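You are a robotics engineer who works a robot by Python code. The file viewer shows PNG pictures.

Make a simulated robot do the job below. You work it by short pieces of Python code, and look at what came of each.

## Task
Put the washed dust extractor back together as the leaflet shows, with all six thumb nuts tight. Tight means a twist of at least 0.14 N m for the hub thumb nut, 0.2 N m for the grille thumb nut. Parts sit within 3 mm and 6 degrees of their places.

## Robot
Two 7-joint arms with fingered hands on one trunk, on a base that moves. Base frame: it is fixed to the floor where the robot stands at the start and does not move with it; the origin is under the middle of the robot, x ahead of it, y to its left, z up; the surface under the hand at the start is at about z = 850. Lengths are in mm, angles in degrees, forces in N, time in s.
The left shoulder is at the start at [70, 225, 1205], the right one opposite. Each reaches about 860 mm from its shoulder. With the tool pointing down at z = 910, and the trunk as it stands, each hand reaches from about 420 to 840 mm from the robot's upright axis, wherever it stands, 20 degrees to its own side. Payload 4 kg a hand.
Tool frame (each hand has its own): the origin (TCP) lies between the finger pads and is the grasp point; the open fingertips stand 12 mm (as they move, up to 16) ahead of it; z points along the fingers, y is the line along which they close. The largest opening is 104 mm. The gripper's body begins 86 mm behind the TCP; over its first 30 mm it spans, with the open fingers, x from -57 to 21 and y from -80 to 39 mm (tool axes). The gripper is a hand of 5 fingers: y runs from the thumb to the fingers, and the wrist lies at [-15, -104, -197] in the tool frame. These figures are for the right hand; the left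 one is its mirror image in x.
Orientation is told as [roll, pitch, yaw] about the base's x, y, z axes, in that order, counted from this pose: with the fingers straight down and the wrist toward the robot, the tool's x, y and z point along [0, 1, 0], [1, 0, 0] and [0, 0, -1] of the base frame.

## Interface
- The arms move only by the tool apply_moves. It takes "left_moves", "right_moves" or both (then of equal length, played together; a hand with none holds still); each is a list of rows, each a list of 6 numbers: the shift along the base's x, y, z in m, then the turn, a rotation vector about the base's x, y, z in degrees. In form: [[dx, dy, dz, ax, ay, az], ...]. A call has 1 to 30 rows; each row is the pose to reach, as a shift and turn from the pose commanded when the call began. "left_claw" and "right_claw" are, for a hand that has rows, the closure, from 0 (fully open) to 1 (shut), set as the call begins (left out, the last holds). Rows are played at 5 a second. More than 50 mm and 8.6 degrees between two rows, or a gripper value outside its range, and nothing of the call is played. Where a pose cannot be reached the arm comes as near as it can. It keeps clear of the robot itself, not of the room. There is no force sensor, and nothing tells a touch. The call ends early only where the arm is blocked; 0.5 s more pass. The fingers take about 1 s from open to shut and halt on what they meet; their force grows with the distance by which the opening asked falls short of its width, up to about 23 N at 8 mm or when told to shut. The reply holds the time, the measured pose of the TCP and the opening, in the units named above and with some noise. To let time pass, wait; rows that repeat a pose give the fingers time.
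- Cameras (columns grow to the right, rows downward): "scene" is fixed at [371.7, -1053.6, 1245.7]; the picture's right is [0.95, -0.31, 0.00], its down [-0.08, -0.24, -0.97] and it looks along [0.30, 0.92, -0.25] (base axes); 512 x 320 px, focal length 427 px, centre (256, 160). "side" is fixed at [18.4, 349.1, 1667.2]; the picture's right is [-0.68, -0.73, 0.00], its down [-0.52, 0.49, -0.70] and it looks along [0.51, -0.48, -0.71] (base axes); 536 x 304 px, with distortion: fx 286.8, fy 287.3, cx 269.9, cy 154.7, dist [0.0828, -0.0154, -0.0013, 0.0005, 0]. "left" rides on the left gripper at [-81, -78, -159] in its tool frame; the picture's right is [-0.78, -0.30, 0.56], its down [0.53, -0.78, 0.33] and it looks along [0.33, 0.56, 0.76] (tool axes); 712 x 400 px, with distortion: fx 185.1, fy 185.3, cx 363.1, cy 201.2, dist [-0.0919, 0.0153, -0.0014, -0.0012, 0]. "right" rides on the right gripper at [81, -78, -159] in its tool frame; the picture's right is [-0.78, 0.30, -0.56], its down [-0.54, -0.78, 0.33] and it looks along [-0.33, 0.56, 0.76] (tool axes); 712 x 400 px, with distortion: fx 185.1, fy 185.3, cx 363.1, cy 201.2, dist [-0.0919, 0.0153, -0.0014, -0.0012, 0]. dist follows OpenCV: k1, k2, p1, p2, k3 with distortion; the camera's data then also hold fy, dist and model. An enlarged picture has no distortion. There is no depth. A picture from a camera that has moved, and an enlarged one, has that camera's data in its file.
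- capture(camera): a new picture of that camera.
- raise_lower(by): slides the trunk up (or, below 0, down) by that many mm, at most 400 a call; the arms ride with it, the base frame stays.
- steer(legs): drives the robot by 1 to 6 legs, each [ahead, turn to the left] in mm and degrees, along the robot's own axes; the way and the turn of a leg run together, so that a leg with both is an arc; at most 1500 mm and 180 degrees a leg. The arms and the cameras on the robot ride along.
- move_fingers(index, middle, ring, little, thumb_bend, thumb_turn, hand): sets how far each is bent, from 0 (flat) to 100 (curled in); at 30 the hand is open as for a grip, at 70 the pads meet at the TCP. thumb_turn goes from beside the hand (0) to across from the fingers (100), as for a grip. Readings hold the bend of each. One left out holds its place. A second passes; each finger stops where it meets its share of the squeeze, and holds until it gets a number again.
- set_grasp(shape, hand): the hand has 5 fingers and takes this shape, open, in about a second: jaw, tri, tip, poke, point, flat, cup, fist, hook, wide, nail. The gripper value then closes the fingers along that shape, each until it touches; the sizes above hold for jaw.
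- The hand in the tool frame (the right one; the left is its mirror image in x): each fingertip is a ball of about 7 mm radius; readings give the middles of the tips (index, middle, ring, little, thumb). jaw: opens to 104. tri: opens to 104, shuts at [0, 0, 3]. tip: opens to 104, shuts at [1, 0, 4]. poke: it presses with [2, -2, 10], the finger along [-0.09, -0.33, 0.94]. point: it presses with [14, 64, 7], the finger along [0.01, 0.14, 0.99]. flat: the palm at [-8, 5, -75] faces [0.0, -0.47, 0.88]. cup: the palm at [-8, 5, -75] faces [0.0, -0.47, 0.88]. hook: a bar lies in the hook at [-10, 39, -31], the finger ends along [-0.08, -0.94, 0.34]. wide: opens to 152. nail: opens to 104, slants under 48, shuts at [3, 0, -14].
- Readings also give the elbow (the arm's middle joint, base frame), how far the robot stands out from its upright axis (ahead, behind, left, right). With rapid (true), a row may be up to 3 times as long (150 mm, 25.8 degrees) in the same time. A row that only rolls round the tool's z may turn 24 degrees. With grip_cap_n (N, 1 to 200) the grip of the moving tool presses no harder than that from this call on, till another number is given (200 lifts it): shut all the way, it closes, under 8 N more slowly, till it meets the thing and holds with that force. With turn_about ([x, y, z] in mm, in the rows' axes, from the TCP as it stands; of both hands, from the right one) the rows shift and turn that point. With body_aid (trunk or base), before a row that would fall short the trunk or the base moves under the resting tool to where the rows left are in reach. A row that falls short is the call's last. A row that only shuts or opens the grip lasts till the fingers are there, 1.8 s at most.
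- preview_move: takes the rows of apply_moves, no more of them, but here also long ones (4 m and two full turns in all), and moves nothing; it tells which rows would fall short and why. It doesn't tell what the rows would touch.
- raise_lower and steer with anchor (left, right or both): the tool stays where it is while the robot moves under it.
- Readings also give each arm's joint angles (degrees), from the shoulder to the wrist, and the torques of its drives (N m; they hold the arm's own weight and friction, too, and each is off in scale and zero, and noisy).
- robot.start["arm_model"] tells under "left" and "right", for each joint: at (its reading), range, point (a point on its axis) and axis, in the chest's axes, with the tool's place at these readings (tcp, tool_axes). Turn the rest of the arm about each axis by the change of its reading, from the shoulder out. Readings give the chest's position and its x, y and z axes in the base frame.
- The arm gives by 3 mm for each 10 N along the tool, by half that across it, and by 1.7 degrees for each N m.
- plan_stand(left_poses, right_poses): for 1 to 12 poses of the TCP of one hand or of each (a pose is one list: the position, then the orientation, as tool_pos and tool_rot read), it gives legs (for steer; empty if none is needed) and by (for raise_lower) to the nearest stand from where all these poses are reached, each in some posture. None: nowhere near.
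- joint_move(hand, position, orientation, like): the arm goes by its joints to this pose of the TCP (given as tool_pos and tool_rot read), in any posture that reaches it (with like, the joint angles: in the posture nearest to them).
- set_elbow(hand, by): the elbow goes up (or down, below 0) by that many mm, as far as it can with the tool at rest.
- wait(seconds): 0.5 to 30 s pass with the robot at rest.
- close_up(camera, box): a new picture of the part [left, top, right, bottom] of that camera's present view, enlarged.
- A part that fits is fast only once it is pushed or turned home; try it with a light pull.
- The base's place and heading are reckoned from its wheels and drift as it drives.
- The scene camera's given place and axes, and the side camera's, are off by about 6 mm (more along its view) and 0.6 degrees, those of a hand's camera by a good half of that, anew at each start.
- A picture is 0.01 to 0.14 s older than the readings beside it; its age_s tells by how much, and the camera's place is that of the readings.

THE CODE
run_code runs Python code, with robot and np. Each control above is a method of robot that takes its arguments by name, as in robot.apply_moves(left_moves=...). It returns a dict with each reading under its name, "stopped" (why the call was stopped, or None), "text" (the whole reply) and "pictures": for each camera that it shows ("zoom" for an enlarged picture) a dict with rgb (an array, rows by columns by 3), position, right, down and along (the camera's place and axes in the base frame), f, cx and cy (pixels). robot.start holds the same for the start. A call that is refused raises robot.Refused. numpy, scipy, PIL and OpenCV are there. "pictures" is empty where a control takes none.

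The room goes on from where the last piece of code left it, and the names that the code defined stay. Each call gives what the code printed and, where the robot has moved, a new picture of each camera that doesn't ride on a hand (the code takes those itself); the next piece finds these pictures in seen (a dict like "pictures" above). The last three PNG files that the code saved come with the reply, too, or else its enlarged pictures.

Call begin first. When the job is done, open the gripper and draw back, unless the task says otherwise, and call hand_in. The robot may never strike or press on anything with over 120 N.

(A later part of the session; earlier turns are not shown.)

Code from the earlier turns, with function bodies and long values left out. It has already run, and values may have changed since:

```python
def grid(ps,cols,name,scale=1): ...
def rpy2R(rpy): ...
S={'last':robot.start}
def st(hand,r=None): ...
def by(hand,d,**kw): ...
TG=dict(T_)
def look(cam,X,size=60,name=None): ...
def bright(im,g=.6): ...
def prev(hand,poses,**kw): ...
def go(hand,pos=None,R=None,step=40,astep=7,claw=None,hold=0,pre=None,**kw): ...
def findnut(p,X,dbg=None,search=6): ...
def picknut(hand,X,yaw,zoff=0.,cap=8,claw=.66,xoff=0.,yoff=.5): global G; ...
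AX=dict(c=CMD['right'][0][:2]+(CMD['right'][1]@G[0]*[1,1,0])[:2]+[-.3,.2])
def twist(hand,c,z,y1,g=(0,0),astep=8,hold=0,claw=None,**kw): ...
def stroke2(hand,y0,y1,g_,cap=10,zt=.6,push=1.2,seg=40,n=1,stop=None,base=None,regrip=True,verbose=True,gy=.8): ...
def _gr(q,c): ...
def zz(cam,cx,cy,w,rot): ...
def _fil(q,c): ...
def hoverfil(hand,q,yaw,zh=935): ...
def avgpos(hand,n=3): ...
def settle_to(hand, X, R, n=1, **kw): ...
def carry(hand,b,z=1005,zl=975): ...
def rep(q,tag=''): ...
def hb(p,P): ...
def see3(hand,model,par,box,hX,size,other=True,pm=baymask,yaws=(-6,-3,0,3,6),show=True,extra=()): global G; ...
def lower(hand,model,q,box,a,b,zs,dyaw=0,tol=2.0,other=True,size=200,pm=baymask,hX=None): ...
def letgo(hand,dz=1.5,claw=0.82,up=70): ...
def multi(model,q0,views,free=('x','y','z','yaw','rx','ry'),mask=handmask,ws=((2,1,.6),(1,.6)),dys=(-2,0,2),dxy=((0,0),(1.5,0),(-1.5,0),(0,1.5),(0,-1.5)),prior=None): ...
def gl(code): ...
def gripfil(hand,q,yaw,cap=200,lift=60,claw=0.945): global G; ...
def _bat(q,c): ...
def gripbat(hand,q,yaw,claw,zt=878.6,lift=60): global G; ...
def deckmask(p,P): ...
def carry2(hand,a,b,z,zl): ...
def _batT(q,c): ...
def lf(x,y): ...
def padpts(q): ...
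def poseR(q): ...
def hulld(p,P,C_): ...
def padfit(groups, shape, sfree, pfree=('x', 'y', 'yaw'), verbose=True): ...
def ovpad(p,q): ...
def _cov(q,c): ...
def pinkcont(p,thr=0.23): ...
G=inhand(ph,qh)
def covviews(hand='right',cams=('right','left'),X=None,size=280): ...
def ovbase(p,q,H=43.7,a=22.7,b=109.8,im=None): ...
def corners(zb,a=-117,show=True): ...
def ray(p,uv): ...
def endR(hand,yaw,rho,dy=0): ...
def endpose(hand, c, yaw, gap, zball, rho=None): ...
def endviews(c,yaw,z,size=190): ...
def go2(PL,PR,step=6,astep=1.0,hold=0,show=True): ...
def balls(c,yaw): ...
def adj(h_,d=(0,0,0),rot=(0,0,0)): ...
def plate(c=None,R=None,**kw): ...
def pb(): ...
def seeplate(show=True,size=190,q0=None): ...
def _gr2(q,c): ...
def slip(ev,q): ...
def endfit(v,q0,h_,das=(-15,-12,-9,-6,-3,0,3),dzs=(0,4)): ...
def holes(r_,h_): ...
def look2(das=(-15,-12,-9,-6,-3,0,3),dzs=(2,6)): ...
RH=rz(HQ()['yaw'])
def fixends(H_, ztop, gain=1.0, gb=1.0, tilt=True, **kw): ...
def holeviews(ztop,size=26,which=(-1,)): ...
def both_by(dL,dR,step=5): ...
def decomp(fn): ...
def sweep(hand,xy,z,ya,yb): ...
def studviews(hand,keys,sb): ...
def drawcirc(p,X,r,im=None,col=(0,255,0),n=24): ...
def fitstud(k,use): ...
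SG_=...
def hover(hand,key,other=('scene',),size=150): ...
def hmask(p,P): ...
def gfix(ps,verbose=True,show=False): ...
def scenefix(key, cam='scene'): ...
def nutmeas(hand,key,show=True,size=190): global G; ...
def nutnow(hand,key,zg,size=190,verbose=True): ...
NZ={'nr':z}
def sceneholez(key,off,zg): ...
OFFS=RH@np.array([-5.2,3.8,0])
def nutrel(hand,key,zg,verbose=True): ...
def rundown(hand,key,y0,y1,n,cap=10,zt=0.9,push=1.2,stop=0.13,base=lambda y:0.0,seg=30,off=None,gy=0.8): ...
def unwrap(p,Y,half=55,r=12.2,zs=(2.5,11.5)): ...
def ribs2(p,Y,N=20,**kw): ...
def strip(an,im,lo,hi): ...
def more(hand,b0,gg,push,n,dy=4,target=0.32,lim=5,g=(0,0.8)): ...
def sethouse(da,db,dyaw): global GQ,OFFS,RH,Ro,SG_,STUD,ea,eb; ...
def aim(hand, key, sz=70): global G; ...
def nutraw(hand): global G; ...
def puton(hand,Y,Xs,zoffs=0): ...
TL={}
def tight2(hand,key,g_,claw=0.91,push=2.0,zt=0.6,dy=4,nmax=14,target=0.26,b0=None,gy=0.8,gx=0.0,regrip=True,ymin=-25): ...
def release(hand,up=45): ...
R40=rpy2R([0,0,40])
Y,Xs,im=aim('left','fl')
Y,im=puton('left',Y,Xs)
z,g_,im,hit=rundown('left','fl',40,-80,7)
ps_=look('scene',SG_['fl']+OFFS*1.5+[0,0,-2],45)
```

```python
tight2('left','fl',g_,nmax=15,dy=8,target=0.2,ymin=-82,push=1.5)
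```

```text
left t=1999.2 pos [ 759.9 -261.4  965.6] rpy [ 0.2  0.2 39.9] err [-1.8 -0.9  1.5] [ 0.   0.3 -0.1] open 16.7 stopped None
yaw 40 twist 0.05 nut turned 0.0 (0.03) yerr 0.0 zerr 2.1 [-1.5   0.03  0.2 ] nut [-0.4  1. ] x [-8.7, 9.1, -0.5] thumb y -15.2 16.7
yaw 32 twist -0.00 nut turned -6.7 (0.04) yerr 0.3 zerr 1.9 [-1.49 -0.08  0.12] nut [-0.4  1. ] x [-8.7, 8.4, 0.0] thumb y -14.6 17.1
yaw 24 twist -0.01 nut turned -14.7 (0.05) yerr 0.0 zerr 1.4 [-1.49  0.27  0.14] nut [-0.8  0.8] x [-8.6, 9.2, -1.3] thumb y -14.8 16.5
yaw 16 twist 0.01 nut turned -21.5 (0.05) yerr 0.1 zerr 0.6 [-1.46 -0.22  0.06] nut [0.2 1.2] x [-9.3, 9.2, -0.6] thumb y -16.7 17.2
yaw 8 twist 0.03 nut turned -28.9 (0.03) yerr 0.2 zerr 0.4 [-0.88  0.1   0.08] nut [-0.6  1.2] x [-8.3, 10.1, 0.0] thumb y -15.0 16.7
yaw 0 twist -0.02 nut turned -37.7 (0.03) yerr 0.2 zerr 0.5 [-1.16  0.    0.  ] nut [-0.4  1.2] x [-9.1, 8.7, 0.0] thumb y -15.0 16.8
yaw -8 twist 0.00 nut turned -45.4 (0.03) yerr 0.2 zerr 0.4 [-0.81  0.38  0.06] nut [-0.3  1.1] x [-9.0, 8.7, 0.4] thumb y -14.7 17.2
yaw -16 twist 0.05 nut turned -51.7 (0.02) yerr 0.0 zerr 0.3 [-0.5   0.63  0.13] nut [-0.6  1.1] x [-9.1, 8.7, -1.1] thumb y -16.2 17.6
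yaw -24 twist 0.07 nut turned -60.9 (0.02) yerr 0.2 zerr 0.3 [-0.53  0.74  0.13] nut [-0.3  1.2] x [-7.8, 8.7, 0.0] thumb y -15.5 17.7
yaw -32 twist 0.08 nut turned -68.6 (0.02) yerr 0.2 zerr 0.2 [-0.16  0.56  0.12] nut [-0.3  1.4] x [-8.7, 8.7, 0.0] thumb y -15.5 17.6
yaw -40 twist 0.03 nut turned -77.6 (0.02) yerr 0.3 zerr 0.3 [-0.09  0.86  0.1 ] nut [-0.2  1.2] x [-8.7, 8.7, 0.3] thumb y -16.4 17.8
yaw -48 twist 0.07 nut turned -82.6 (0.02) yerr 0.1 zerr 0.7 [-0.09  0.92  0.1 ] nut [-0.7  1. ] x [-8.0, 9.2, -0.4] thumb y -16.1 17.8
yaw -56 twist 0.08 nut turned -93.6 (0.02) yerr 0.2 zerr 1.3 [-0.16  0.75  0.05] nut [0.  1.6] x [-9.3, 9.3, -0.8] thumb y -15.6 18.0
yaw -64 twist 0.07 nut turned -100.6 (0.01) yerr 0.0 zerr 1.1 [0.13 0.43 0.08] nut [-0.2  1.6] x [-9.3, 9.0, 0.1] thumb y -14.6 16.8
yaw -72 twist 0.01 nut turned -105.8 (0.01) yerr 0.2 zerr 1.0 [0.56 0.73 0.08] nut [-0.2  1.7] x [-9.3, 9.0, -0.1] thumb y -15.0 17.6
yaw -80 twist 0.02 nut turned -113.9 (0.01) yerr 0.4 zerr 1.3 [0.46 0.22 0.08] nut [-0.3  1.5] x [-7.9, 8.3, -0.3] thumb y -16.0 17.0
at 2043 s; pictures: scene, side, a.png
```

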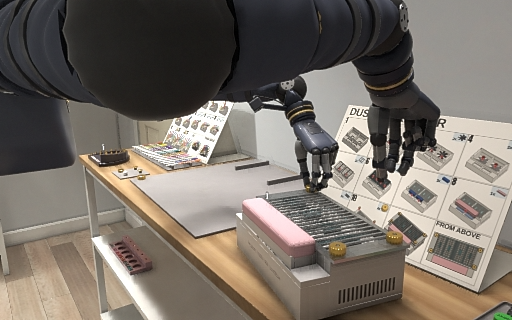

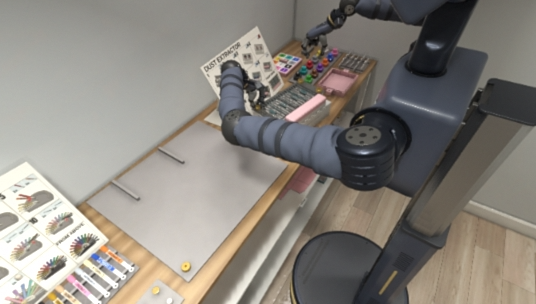

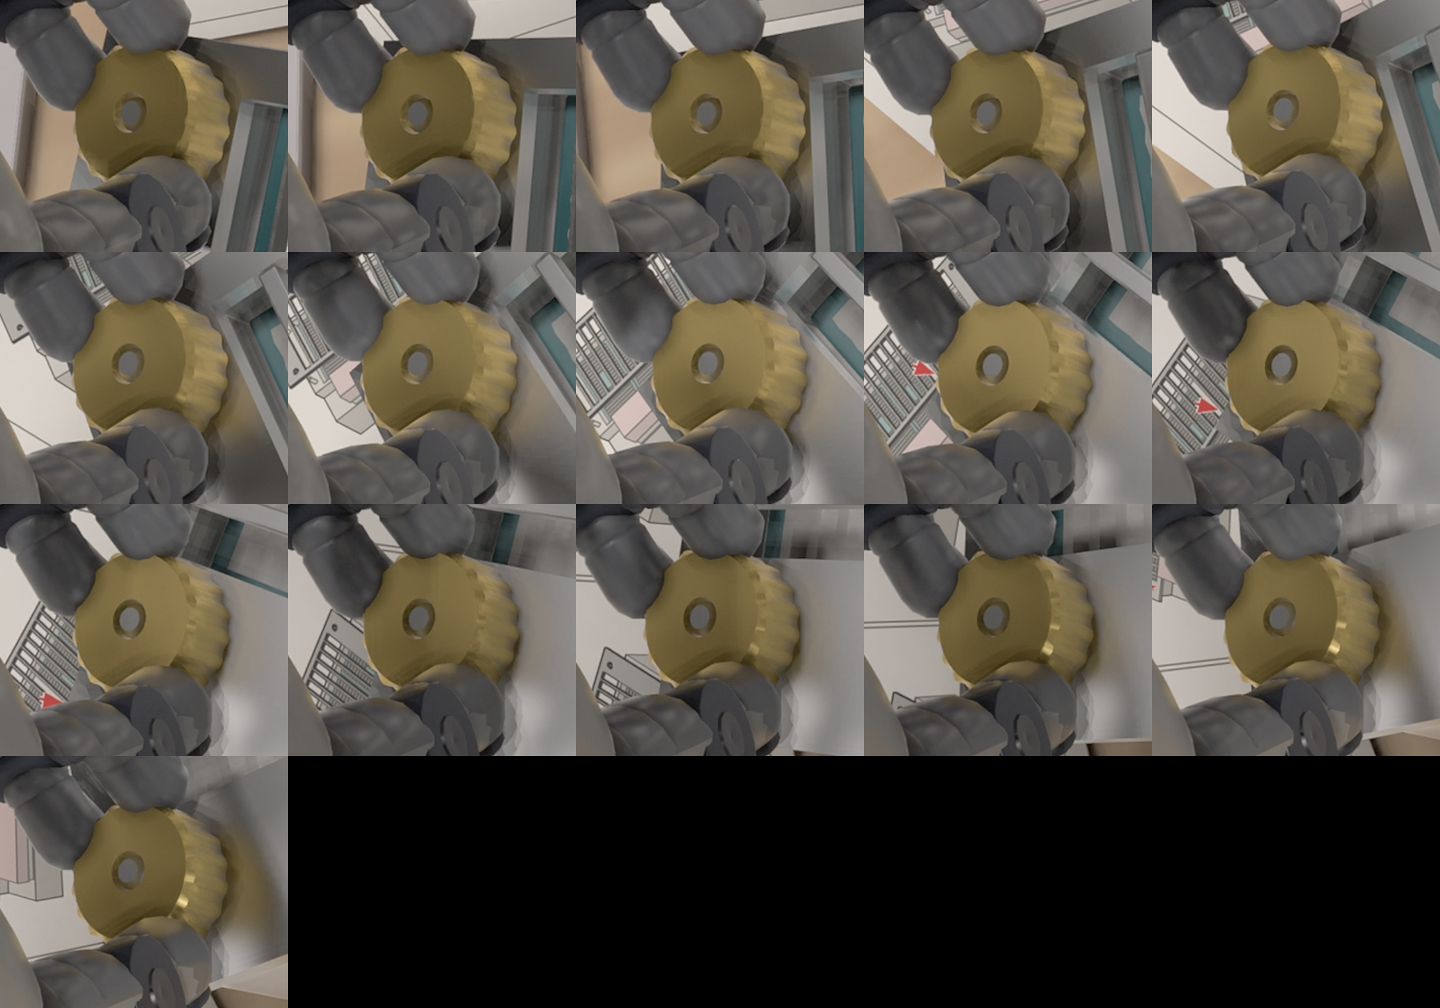

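```python
BL=[(d['y'],d['tz']) for d in TL['fl']]
def back(hand,key,y0):
    go(hand,claw=0.68,hold=3,check=False)
    twist(hand,AX['c'],AX['z']+0.3,y0,(0,0.8),hold=1)
back('left','fl',40); NZ['fl']-=0.33
g_,sc,im,p,Y=nutrel('left','fl',NZ['fl'])
tight2('left','fl',g_,nmax=24,dy=5,target=0.27,ymin=-86,push=1.5,b0=0.03)
```

```text
nut [ 50.36 138.81 964.64] sc 1.45 k 0.99 in hand [-0.31  0.2   2.32] TCPz 966.96
left t=2051.5 pos [ 759.1 -263.2  962.9] rpy [ 0.5 -0.1 40. ] err [-2.4 -2.1  0.3] [0.4 0.2 0. ] open 20.8 stopped None
yaw 40 twist -0.01 nut turned 0.0 (0.03) yerr -0.1 zerr 0.4 [-1.05 -0.52  0.05] nut [1.7 2.7] x [-8.6, 8.8, 0.4] thumb y -14.3 20.8
yaw 35 twist -0.08 nut turned -5.7 (0.04) yerr 0.3 zerr 0.7 [-1.47 -0.65 -0.01] nut [2.2 2.4] x [-7.5, 8.8, 1.0] thumb y -15.2 20.6
yaw 30 twist -0.10 nut turned -10.8 (0.04) yerr 0.1 zerr 0.7 [-1.22 -0.76 -0.08] nut [2.1 2.6] x [-7.5, 8.8, 1.0] thumb y -15.2 20.8
yaw 25 twist -0.13 nut turned -16.6 (0.05) yerr 0.2 zerr 0.6 [-1.56 -0.42 -0.05] nut [2.  2.4] x [-7.5, 8.8, 1.0] thumb y -15.2 20.8
yaw 20 twist -0.07 nut turned -20.8 (0.04) yerr 0.3 zerr 0.6 [-1.26 -0.28  0.  ] nut [2.2 2.4] x [-8.5, 8.8, 1.0] thumb y -15.2 20.7
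yaw 15 twist -0.12 nut turned -25.0 (0.05) yerr 0.1 zerr 0.6 [-1.46 -0.46 -0.08] nut [2.6 2.2] x [-8.5, 8.8, 0.6] thumb y -14.9 20.7
yaw 10 twist -0.15 nut turned -28.2 (0.04) yerr 0.2 zerr 0.7 [-1.52 -0.35 -0.11] nut [2.3 2.2] x [-7.1, 9.8, 0.4] thumb y -15.8 20.8
yaw 5 twist -0.15 nut turned -32.7 (0.04) yerr 0.4 zerr 0.1 [-1.61 -0.38 -0.12] nut [2.3 2.2] x [-8.5, 9.4, 0.4] thumb y -15.8 20.3
yaw 0 twist -0.17 nut turned -37.4 (0.03) yerr 0.4 zerr 0.1 [-1.46 -0.24 -0.15] nut [2.3 2.2] x [-8.5, 9.4, 0.4] thumb y -15.8 20.3
yaw -5 twist -0.17 nut turned -41.4 (0.03) yerr 0.4 zerr 0.1 [-1.5  -0.11 -0.14] nut [2.2 2.2] x [-8.5, 9.4, 1.5] thumb y -16.3 20.4
yaw -10 twist -0.15 nut turned -43.6 (0.03) yerr 0.6 zerr 0.4 [-1.52 -0.02 -0.13] nut [1.9 2.4] x [-8.5, 9.4, 1.5] thumb y -16.3 20.7
yaw -15 twist -0.15 nut turned -45.2 (0.02) yerr 0.5 zerr 2.0 [-0.66  0.34 -0.07] nut [-0.2  1.4] x [-8.5, 8.9, 1.5] thumb y -16.3 20.8
yaw -20 twist -0.06 nut turned -45.9 (0.02) yerr 0.3 zerr 1.1 [0.49 0.85 0.14] nut [-1.5  1.5] x [-8.9, 7.1, 2.1] thumb y -15.2 16.7
yaw -25 twist -0.09 nut turned -46.2 (0.02) yerr 0.5 zerr 1.2 [0.67 0.9  0.14] nut [-2.1  1.5] x [-8.9, 7.7, -0.1] thumb y -15.1 17.0
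yaw -30 twist -0.09 nut turned -48.0 (0.02) yerr 0.5 zerr 1.7 [0.51 0.77 0.12] nut [-2.2  1.6] x [-9.2, 8.7, -1.9] thumb y -14.8 17.0
yaw -35 twist -0.15 nut turned -54.5 (0.02) yerr 0.6 zerr 1.0 [0.68 0.73 0.08] nut [-1.8  1.7] x [-9.2, 8.8, 0.8] thumb y -15.0 16.7
yaw -40 twist -0.18 nut turned -59.6 (0.02) yerr 0.6 zerr 1.1 [0.68 0.79 0.06] nut [-1.7  1.5] x [-9.2, 8.8, 0.8] thumb y -15.0 16.7
yaw -45 twist -0.17 nut turned -64.7 (0.02) yerr 0.6 zerr 1.6 [0.67 0.63 0.06] nut [-1.4  1.2] x [-9.2, 9.0, 0.8] thumb y -15.0 16.8
yaw -50 twist -0.25 nut turned -68.2 (0.02) yerr 0.6 zerr 1.4 [0.81 0.34 0.  ] nut [-1.5  1.4] x [-8.0, 8.5, 0.8] thumb y -15.0 16.8
yaw -55 twist -0.27 nut turned -72.9 (0.02) yerr 0.3 zerr 1.3 [ 0.74  0.38 -0.02] nut [-1.7  1.3] x [-8.0, 9.7, 0.8] thumb y -14.6 16.0
yaw -60 twist -0.31 nut turned -77.8 (0.02) yerr 0.3 zerr 1.1 [ 1.1  -0.15 -0.  ] nut [-2.1  1.2] x [-9.1, 8.0, 0.8] thumb y -14.6 15.9
target
at 2099 s; pictures: scene, side, a.png
```

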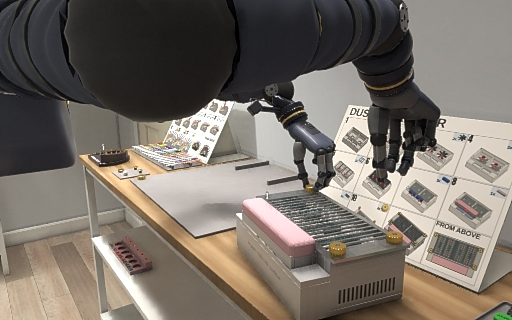

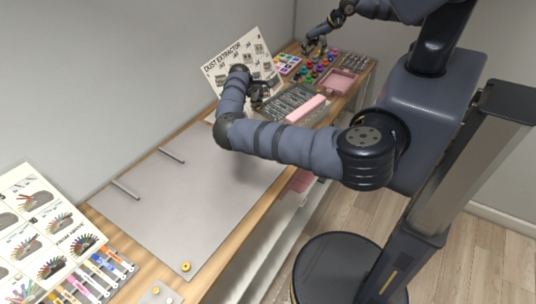

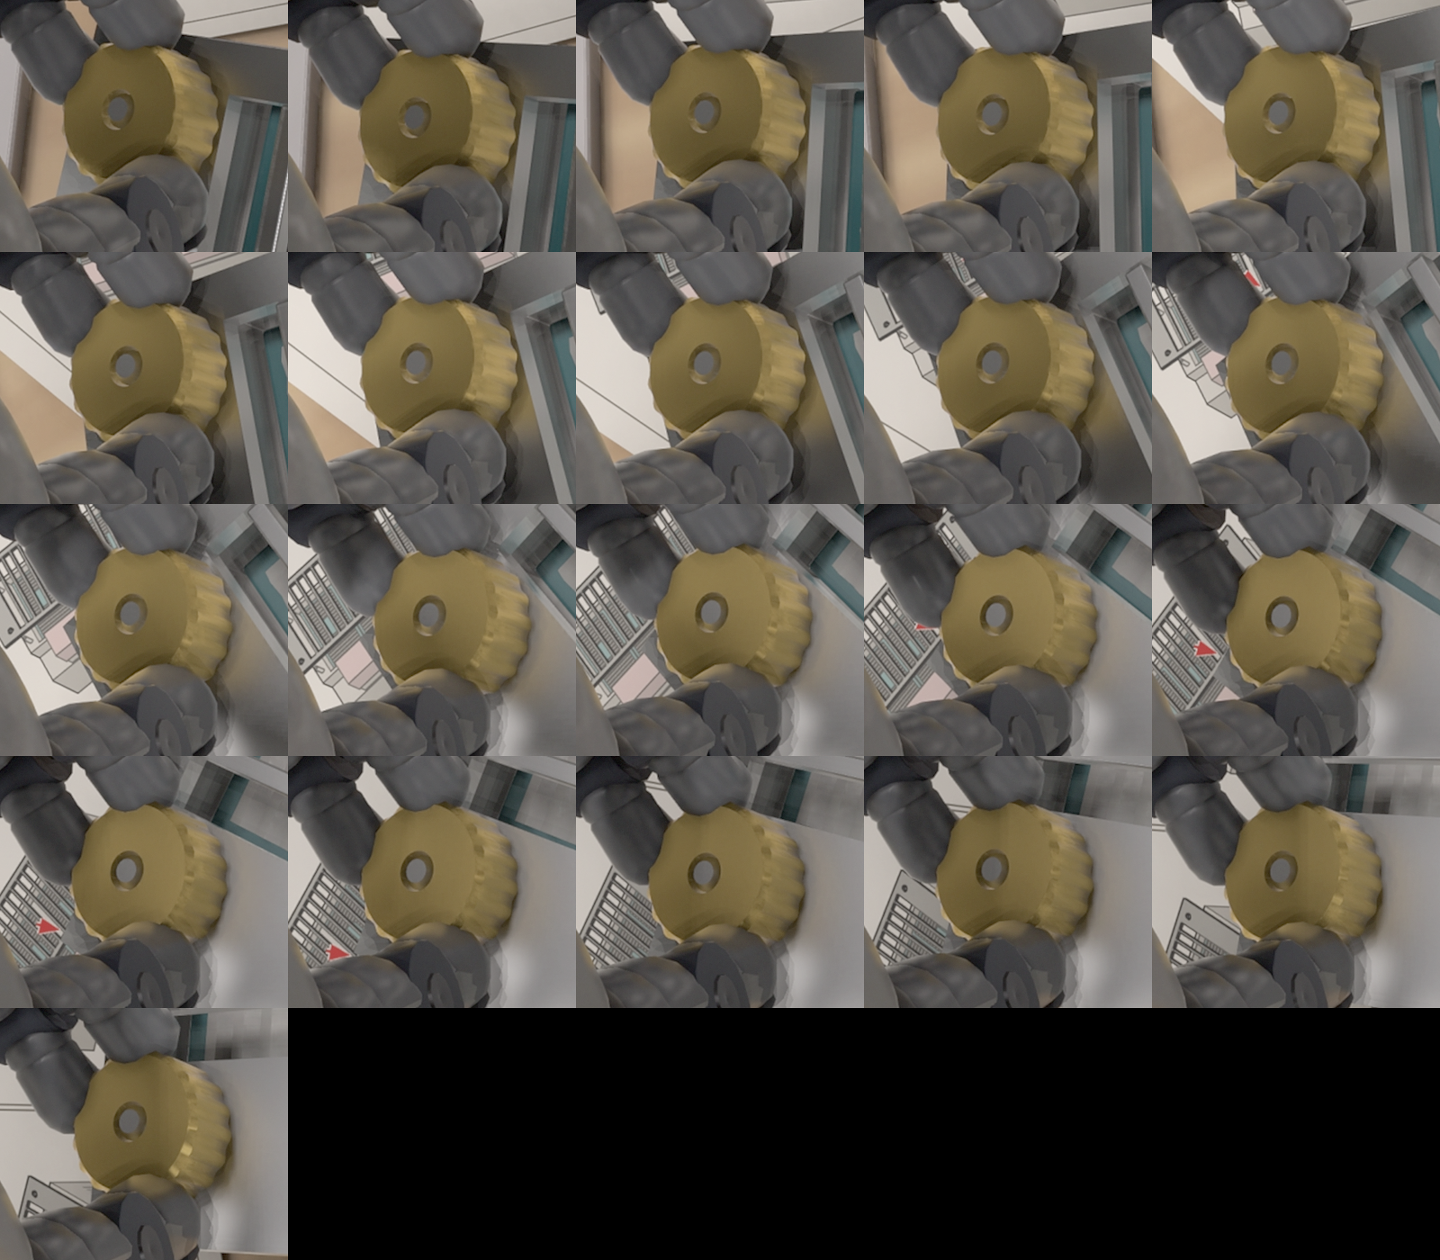

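```python
release('left',up=70)
go('left',[680,-50,1050],[0,0,-20],step=30)
prev('left',[(np.array([520,200,1030.]),rpy2R([0,0,5])),(TG['gA']+[0,0,120],rpy2R([0,0,15])),(TG['gA'],rpy2R([0,0,15]))])
go('left',[520,200,1030],[0,0,5],claw=0.66,grip_cap_n=200)
go('left',TG['gA']+[0,0,120],[0,0,15]); st('left'); print(S['last']['left_elbow'])
p=look('left',TG['gA'],220); Y,sc,k=findnut(p,TG['gA']); print(Y.round(1),sc,k)
grid([p],1,'a.png')
```

```text
unloaded twist reading 0.09
left t=2104.4 pos [ 762.6 -259.1 1034.6] rpy [  0.   -0.1 -56.9] err [0.9 0.8 0.5] [-0.1 -0.1  0.1] open 35.4 stopped None
left every row is in reach
left fingertips at the last pose, as now bent (base frame): [[456.0, 285.0, 869.0], [451.0, 302.0, 869.0], [417.0, 310.0, 929.0], [413.0, 320.0, 935.0], [406.0, 281.0, 870.0]]
left t=2110.5 pos [429.5 287.8 992. ] rpy [ 0.2  0.1 14.9] err [-1.7  0.3 -0.1] [ 0.2  0.1 -0.1] open 36.6 stopped None
[33.5, 239.1, 1285.6]
[431.4 287.6 872.1] 1.503175078371537 0.98
at 2110 s; pictures: scene, side, a.png
```

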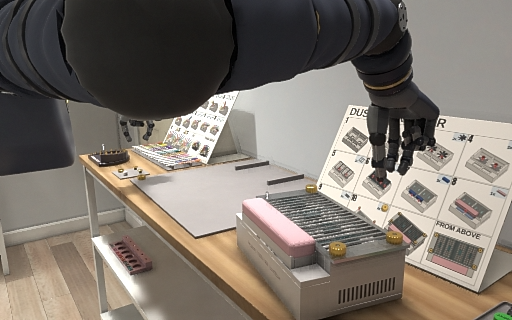

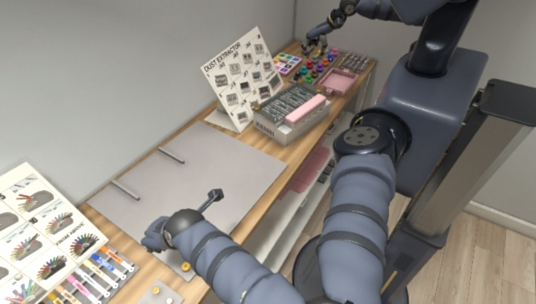

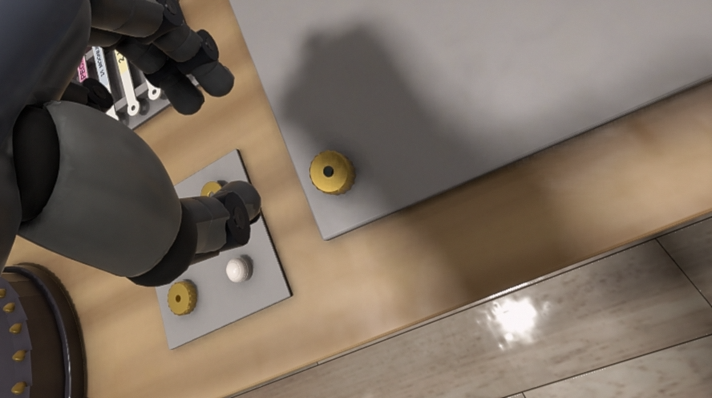

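```python
p,q=picknut('left',Y,15,zoff=0.5,cap=8)
by('left',[0,0,140],step=30)
go('left',[560,150,1045],[0,0,10],step=30)
go('left',[640,-80,1045],[0,0,15],step=30)
go('left',SG_['nl']+[0,0,75]-R40@G[0],R40,step=30)
go('left',SG_['nl']+[0,0,46]-R40@G[0],R40,step=10,hold=2); st('left')
print(S['last']['left_fingertips'],S['last']['left_elbow'],S['last']['left_joint angles'])
Y,Xs,im=aim('left','nl')
ps_=look('scene',SG_['nl']+OFFS+[0,0,15],80)
grid([im,ps_],2,'a.png',1.3)
```

```text
left t=2112.4 pos [429.7 289.7 895.4] rpy [ 0.2  0.2 14.9] err [-1.7  2.1  1.3] [ 0.1  0.2 -0.1] open 36.6 stopped None
nut [431.7 289.1 872.1] 1.63 0.99
left t=2114.6 pos [430.7 288.  872.4] rpy [ 0.2  0.2 14.9] err [-1.4  0.6  1.7] [ 0.1  0.2 -0.1] open 36.6 stopped None
before closing [0.42 0.36 0.64] 1.61
left t=2116.5 pos [430.4 288.2 872.5] rpy [ 0.3  0.2 14.9] err [-1.7  0.8  1.8] [ 0.2  0.3 -0.1] open 18.5 stopped None
[[-8.8, 14.6, 3.4], [8.5, 14.6, 4.0], [24.0, -7.1, -59.2], [36.4, -6.9, -66.2], [-0.6, -18.7, 3.0]]
closed [0.93 0.04 0.76] 1.58 0.99
left t=2117.7 pos [429.4 288.3 896.9] rpy [ 0.3  0.2 14.9] err [-2.7  0.9  2.2] [ 0.2  0.3 -0.1] open 17.5 stopped None
[[-7.7, 14.2, 4.3], [8.5, 14.6, 4.0], [24.9, -5.0, -65.5], [36.5, -5.2, -69.5], [0.2, -18.8, 2.9]]
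{'x': 429.72, 'y': 289.11, 'rx': -0.12, 'ry': 0.46} n 30 med 0.043 inl 0.93
lifted [ 1.22 -0.25  0.77] 1.25 0.99
left t=2126.9 pos [ 657.4 -266.4 1011.8] rpy [ 0.1  0.  40. ] err [-2.7  0.5  1.4] [ 0.1  0.1 -0. ] open 17.1 stopped None
[[-9.0, 13.8, 3.5], [8.5, 15.0, 4.3], [26.5, -4.3, -66.2], [36.5, -5.2, -69.5], [0.2, -18.0, 2.5]] [508.9, -16.7, 1216.8] [83.3, -3.4, -92.0, 92.1, 51.1, -108.1, 118.0]
nut [ -54.8   137.45 1010.93] sc 1.29 k 0.98 tilt -0.6 -1.9 hand [1.32 0.12 0.77] | stud [-54.83 137.66 963.6 ] sc 0.51 expected [-51.7 137.2 963.6]
at 2127 s; pictures: scene, side, b.png, a.png
```

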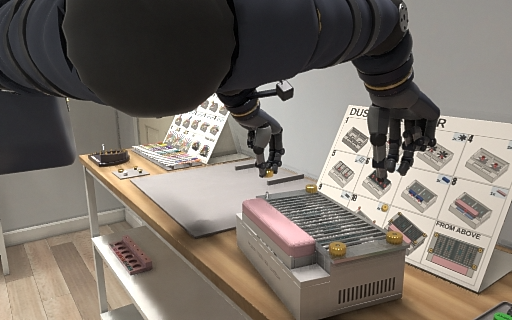

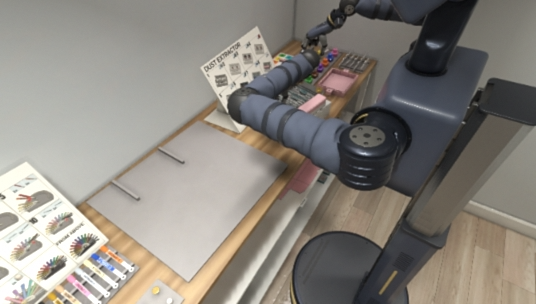

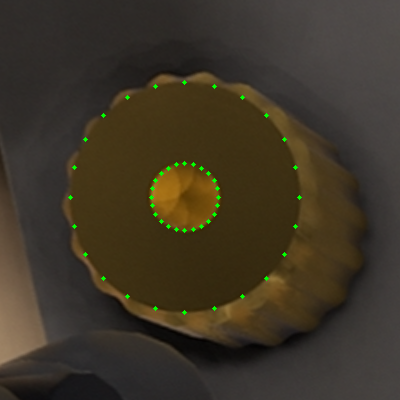

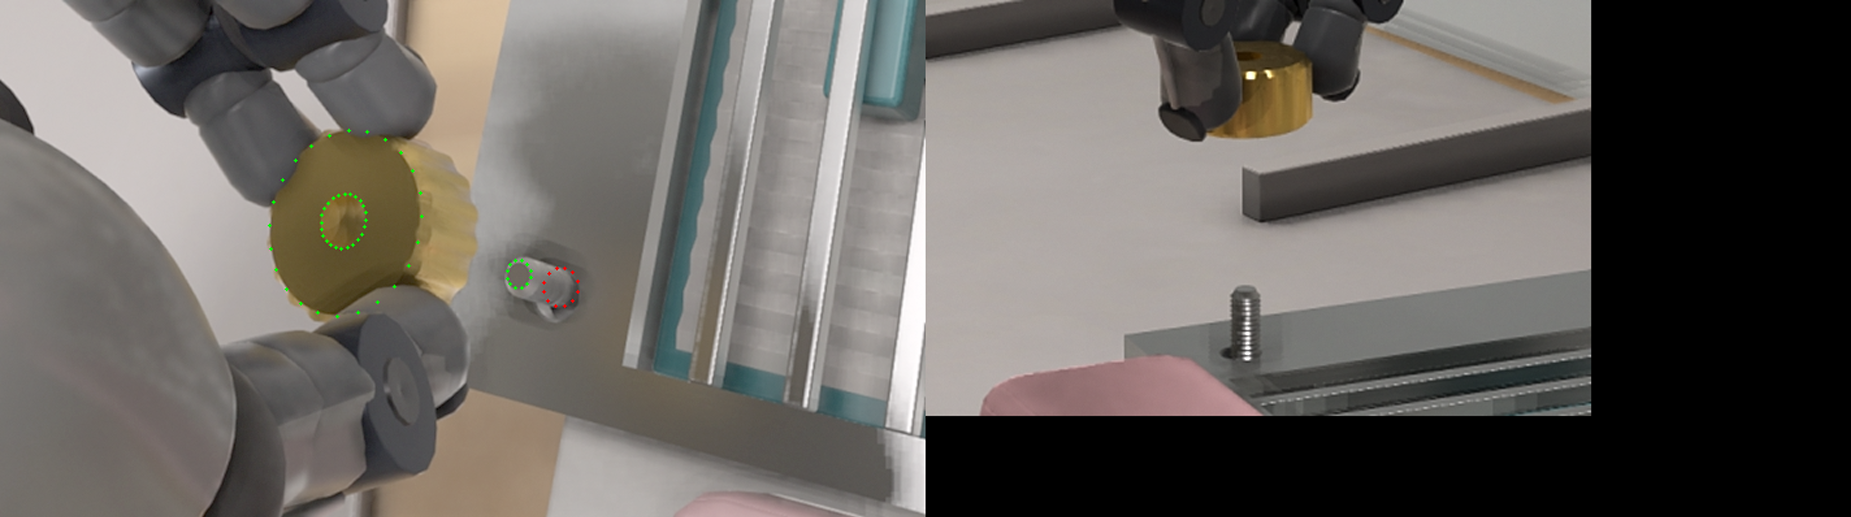

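```python
Y,im=puton('left',Y,Xs)
p2=look('left',SG_['nl']+RH@np.array([-15,-15,-5]),110)
ps_=look('scene',SG_['nl']+OFFS*1.5+[0,0,-2],70)
ps2=look('side',SG_['nl']+[0,0,-2],90)
grid([im,p2,ps_,ps2],2,'a.png',1.2)
```

```text
over 980.5 off [-2.08 -0.  ] hand [1.11 0.23 0.77] 1.29
  over 979.8 off [-0.92  0.63] hand [1.   0.29 0.76] 1.29
  over 979.6 off [-0.6   0.03] hand [1.01 0.3  0.76] 1.34
  over 980.8 off [0.46 0.26] hand [1.28 0.37 0.77] 1.3
  e0 1.26
  z 977.2 e 1.4 off [ 0.46 -0.94] hand [1.48 0.41 0.77] 1.36
  z 973.0 e -1.0 off [-1.16 -0.29] hand [1.28 0.45 0.77] 1.22
  z 972.6 e 1.1 off [-0.05 -1.04] hand [1.15 0.52 0.77] 1.11
  z 970.7 e 0.4 off [-0.46 -0.25] hand [1.2  0.43 0.77] 1.3
  z 968.1 e -0.1 off [-0.96  0.31] hand [0.55 0.51 0.76] 1.44
  z 967.9 e 1.3 off [-0.95  0.2 ] hand [0.66 0.45 0.76] 1.46
  z 967.6 e 2.9 off [-1.01 -0.72] hand [1.02 0.67 0.76] 1.47
at 2140 s; pictures: scene, side, a.png
```

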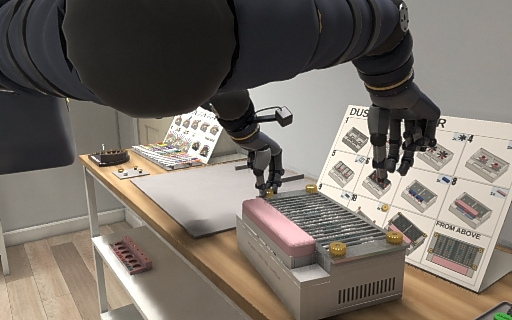

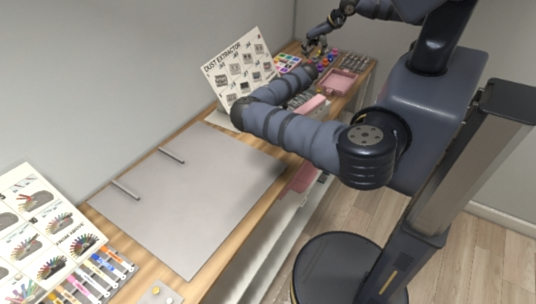

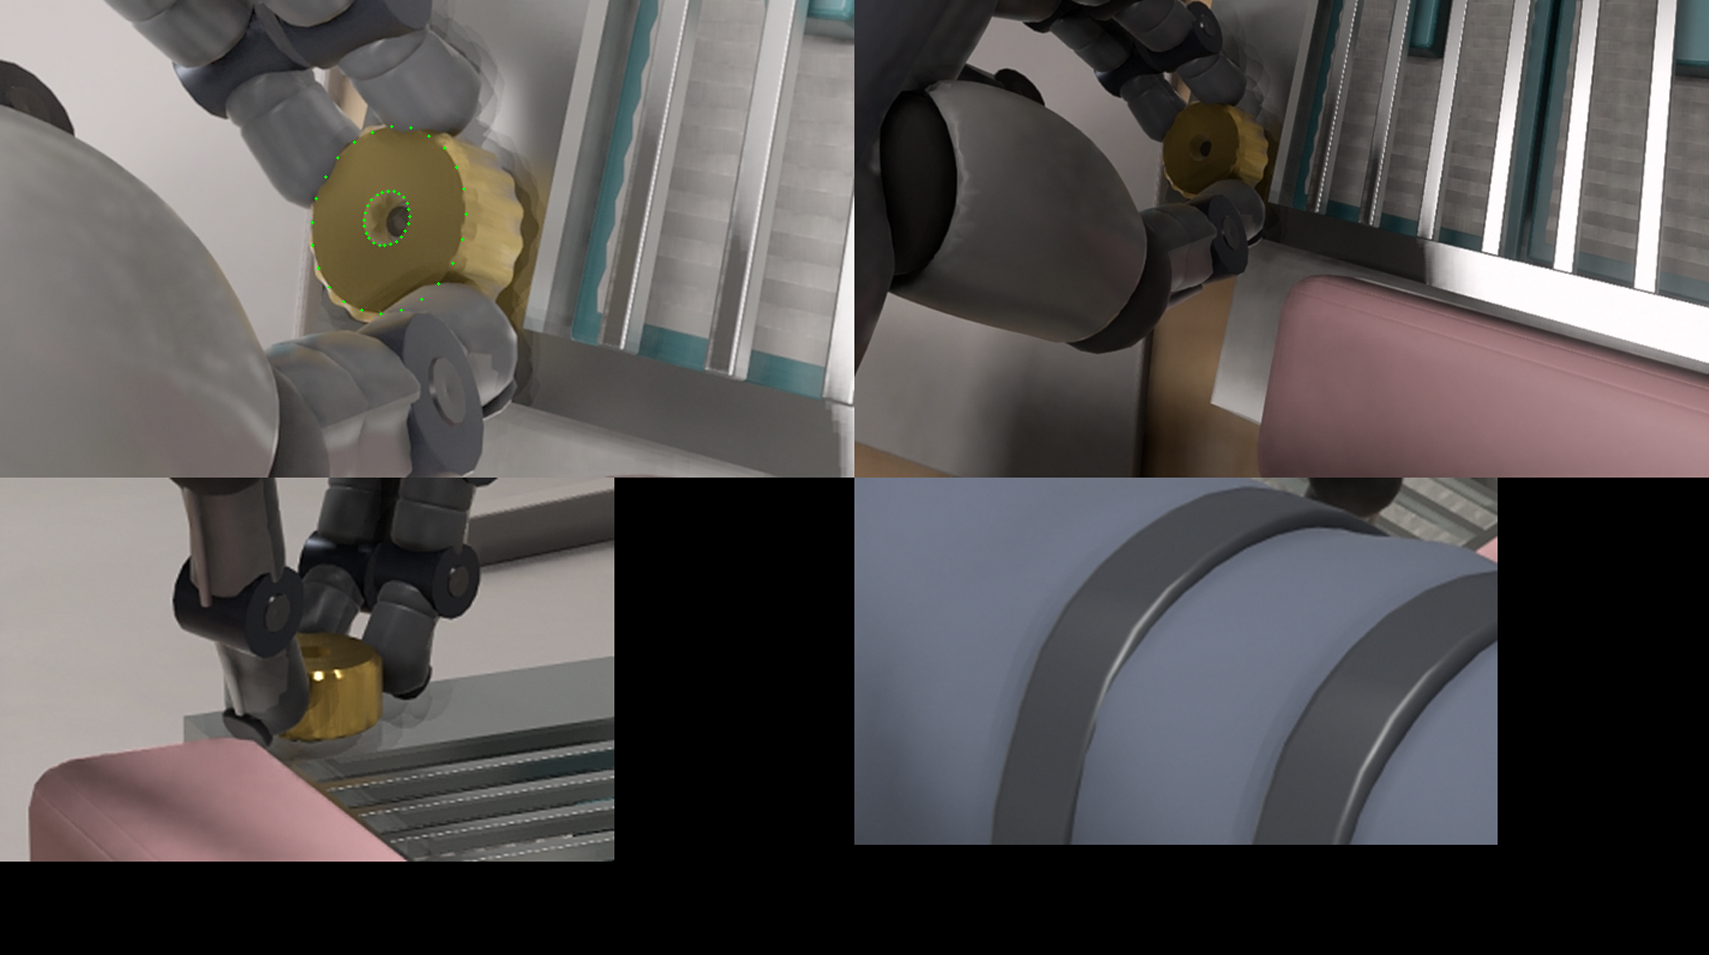

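```python
SG_['nl']=np.array([Xs[0],Xs[1],963.6])+RH@np.array([0.8,0,0])
by('left',[0,0,0.8],step=2,hold=1,check=False)
log,hit=stroke2('left',40,-80,np.array([0.9,0.5,0.8]),push=1.5,seg=30,n=1,regrip=False)
NZ['nl']=967.3
z,g_,im,hit=rundown('left','nl',40,-80,8,stop=0.17)
ps_=look('scene',SG_['nl']+OFFS*1.5+[0,0,-2],45)
grid([bright(im),ps_],2,'a.png',1.2)
```

```text
twist 10:-0.07 -20:-0.08 -50:0.13 -80:0.00
  nut [-53.72 137.14 967.3 ] sc 1.48 k 0.99 in hand [-1.08  1.13  0.97] TCPz 968.28
  twist 10:-0.06 -20:-0.04 -50:0.17 -80:-0.03
  nut [-53.31 136.88 966.97] sc 1.49 k 0.99 in hand [-0.12  1.54  2.24] TCPz 969.22
  twist 10:-0.07 -20:-0.03 -50:0.06 -80:-0.11
  nut [-53.86 136.19 966.63] sc 1.45 k 0.98 in hand [-1.63 -0.36  1.03] TCPz 967.68
  twist 10:0.08 -20:-0.05 -50:-0.12 -80:0.01
  nut [-54.14 136.72 966.3 ] sc 1.39 k 0.99 in hand [-0.73  1.18  1.72] TCPz 968.02
  twist 10:-0.01 -20:-0.07 -50:-0.01 -80:-0.00
  nut [-53.78 136.68 965.97] sc 1.42 k 0.99 in hand [0.   1.71 2.77] TCPz 968.75
  twist 10:-0.03 -20:-0.06 -50:0.10 -80:0.11
  nut [-53.38 137.36 965.63] sc 1.39 k 0.99 in hand [0.9  2.08 2.1 ] TCPz 967.74
  twist 10:-0.02 -20:-0.02 -50:-0.05 -80:0.04
  nut [-53.43 136.77 965.3 ] sc 1.43 k 0.98 in hand [-1.22  0.26  0.88] TCPz 966.19
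  twist 10:0.06 -20:0.04 -50:0.09 -80:-0.04
  nut [-53.44 137.49 964.97] sc 1.42 k 0.99 in hand [0.26 0.16 1.14] TCPz 966.11
  twist 10:-0.10 -20:0.04 -50:0.11 -80:-0.02
  nut [-53.54 136.27 964.63] sc 1.43 k 0.98 in hand [-0.17  0.57  1.79] TCPz 966.42
at 2256 s; pictures: scene, side, a.png
```

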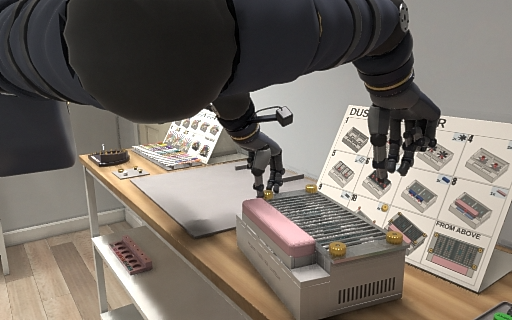

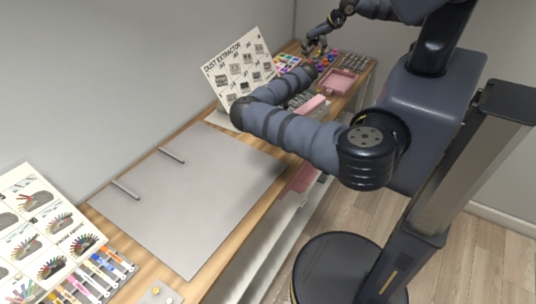

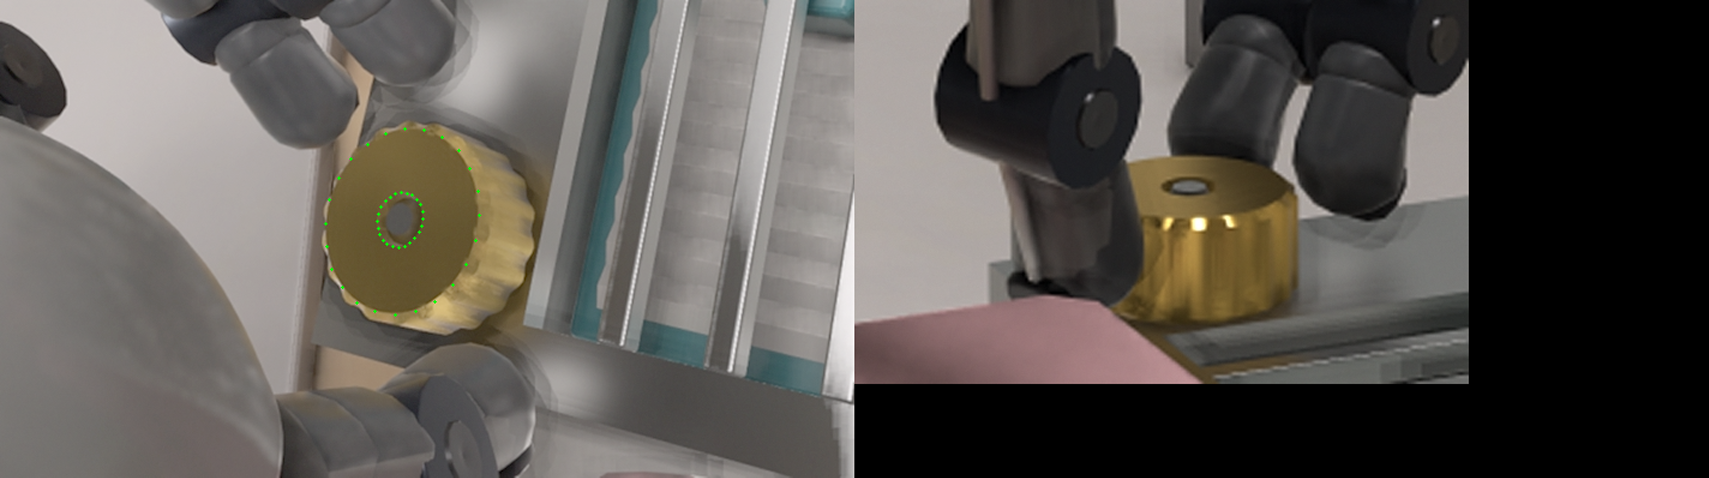

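```python
tight2('left','nl',g_,nmax=24,dy=5,target=0.27,ymin=-86,push=1.5,zt=1.0,b0=0.03)
```

```text
left t=2258.6 pos [ 655.4 -266.5  964.9] rpy [ 0.2  0.3 40. ] err [-2.9  0.8  1.1] [-0.   0.4 -0. ] open 19.7 stopped None
yaw 40 twist 0.02 nut turned 0.0 (0.04) yerr -0.2 zerr 1.7 [-0.54 -0.32  0.09] nut [0.4 1.9] x [-8.8, 9.0, -0.6] thumb y -14.5 19.7
yaw 35 twist -0.05 nut turned -2.2 (0.03) yerr 0.2 zerr 1.7 [-1.06 -0.49  0.07] nut [0.3 1.7] x [-7.5, 9.6, -0.6] thumb y -14.5 17.8
yaw 30 twist -0.07 nut turned -9.1 (0.02) yerr -0.1 zerr 1.7 [-1.1  -0.59  0.03] nut [0.7 1.5] x [-7.5, 9.6, -0.6] thumb y -14.5 17.8
yaw 25 twist -0.01 nut turned -18.8 (0.03) yerr 0.0 zerr 1.5 [-0.85 -0.18  0.09] nut [0.6 1.5] x [-8.4, 7.8, 0.8] thumb y -15.3 17.6
yaw 20 twist 0.09 nut turned -19.0 (0.03) yerr 0.3 zerr 1.7 [-0.95  0.22  0.24] nut [-0.2  1.2] x [-7.9, 8.0, -1.0] thumb y -14.9 18.3
yaw 15 twist 0.03 nut turned -21.9 (0.02) yerr 0.1 zerr 1.6 [-0.7   0.03  0.13] nut [0.  1.7] x [-8.9, 8.6, 0.8] thumb y -14.9 18.3
yaw 10 twist -0.06 nut turned -27.6 (0.01) yerr 0.2 zerr 1.6 [-0.7   0.16  0.06] nut [0.4 1.6] x [-7.7, 8.9, 0.8] thumb y -14.9 17.6
yaw 5 twist -0.02 nut turned -34.1 (0.01) yerr 0.1 zerr 1.6 [-0.63  0.26  0.1 ] nut [0.5 1.6] x [-7.7, 8.9, 1.4] thumb y -15.2 17.3
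yaw 0 twist -0.04 nut turned -37.5 (0.01) yerr 0.3 zerr 1.7 [-0.92 -0.16  0.03] nut [0.3 1.6] x [-7.7, 8.9, 1.4] thumb y -15.2 17.3
yaw -5 twist -0.05 nut turned -40.7 (0.01) yerr 0.4 zerr 1.4 [-0.63  0.31  0.07] nut [0.1 1.7] x [-7.7, 8.8, -1.3] thumb y -15.1 17.7
yaw -10 twist -0.03 nut turned -47.3 (0.01) yerr 0.5 zerr 1.4 [-0.55  0.09  0.04] nut [0.6 1.7] x [-7.7, 8.8, -1.2] thumb y -15.4 18.0
yaw -15 twist -0.11 nut turned -51.7 (0.02) yerr 0.1 zerr 1.4 [-0.74 -0.14 -0.08] nut [0.6 1.5] x [-7.7, 8.8, 1.2] thumb y -14.7 17.7
yaw -20 twist -0.07 nut turned -54.9 (0.02) yerr 0.3 zerr 1.4 [-0.57  0.24  0.01] nut [0.5 1.5] x [-7.7, 8.8, 1.2] thumb y -14.7 17.6
yaw -25 twist -0.15 nut turned -58.3 (0.02) yerr 0.5 zerr 0.9 [-0.69 -0.04 -0.12] nut [0.3 1.7] x [-7.7, 10.1, -0.2] thumb y -14.8 17.6
yaw -30 twist -0.14 nut turned -62.3 (0.03) yerr 0.4 zerr 1.0 [-0.66  0.64 -0.  ] nut [0.2 1.7] x [-7.7, 10.1, -0.2] thumb y -14.8 17.6
yaw -35 twist -0.11 nut turned -68.5 (0.03) yerr 0.5 zerr 1.9 [-0.62  0.76  0.02] nut [-0.3  1.6] x [-9.7, 9.6, -0.2] thumb y -14.8 17.5
yaw -40 twist -0.13 nut turned -73.0 (0.04) yerr 0.5 zerr 1.9 [-0.5   0.83  0.01] nut [-0.3  1.3] x [-9.7, 9.6, -0.2] thumb y -14.8 17.5
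yaw -45 twist -0.11 nut turned -74.5 (0.04) yerr 0.6 zerr 1.2 [-0.4   0.94  0.02] nut [-0.8  1.4] x [-7.3, 7.7, -1.2] thumb y -14.6 18.3
yaw -50 twist -0.14 nut turned -81.5 (0.05) yerr 0.6 zerr 1.3 [-0.15  1.23  0.04] nut [-0.3  1.2] x [-8.2, 8.7, -0.3] thumb y -14.6 17.5
yaw -55 twist -0.17 nut turned -85.0 (0.05) yerr 0.5 zerr 1.2 [-0.25  1.07 -0.04] nut [-0.3  1.5] x [-8.2, 8.7, 0.8] thumb y -14.4 17.6
yaw -60 twist -0.21 nut turned -87.6 (0.04) yerr 0.4 zerr 1.1 [ 0.07  1.3  -0.02] nut [-0.4  1.7] x [-8.2, 8.9, -0.6] thumb y -15.5 18.4
yaw -65 twist -0.28 nut turned -91.7 (0.04) yerr 0.4 zerr 1.1 [ 0.32  1.16 -0.05] nut [-0.4  1.5] x [-8.2, 8.9, -0.6] thumb y -15.5 17.8
yaw -70 twist -0.25 nut turned -96.4 (0.04) yerr 0.6 zerr 1.2 [ 0.53  1.26 -0.  ] nut [-0.8  1.4] x [-8.2, 8.9, -0.6] thumb y -15.5 17.8
yaw -75 twist -0.32 nut turned -100.1 (0.03) yerr 0.7 zerr 0.4 [ 0.96  0.78 -0.  ] nut [-1.   1.5] x [-8.2, 9.4, 0.9] thumb y -15.3 17.9
target
at 2314 s; pictures: scene, side, a.png
```

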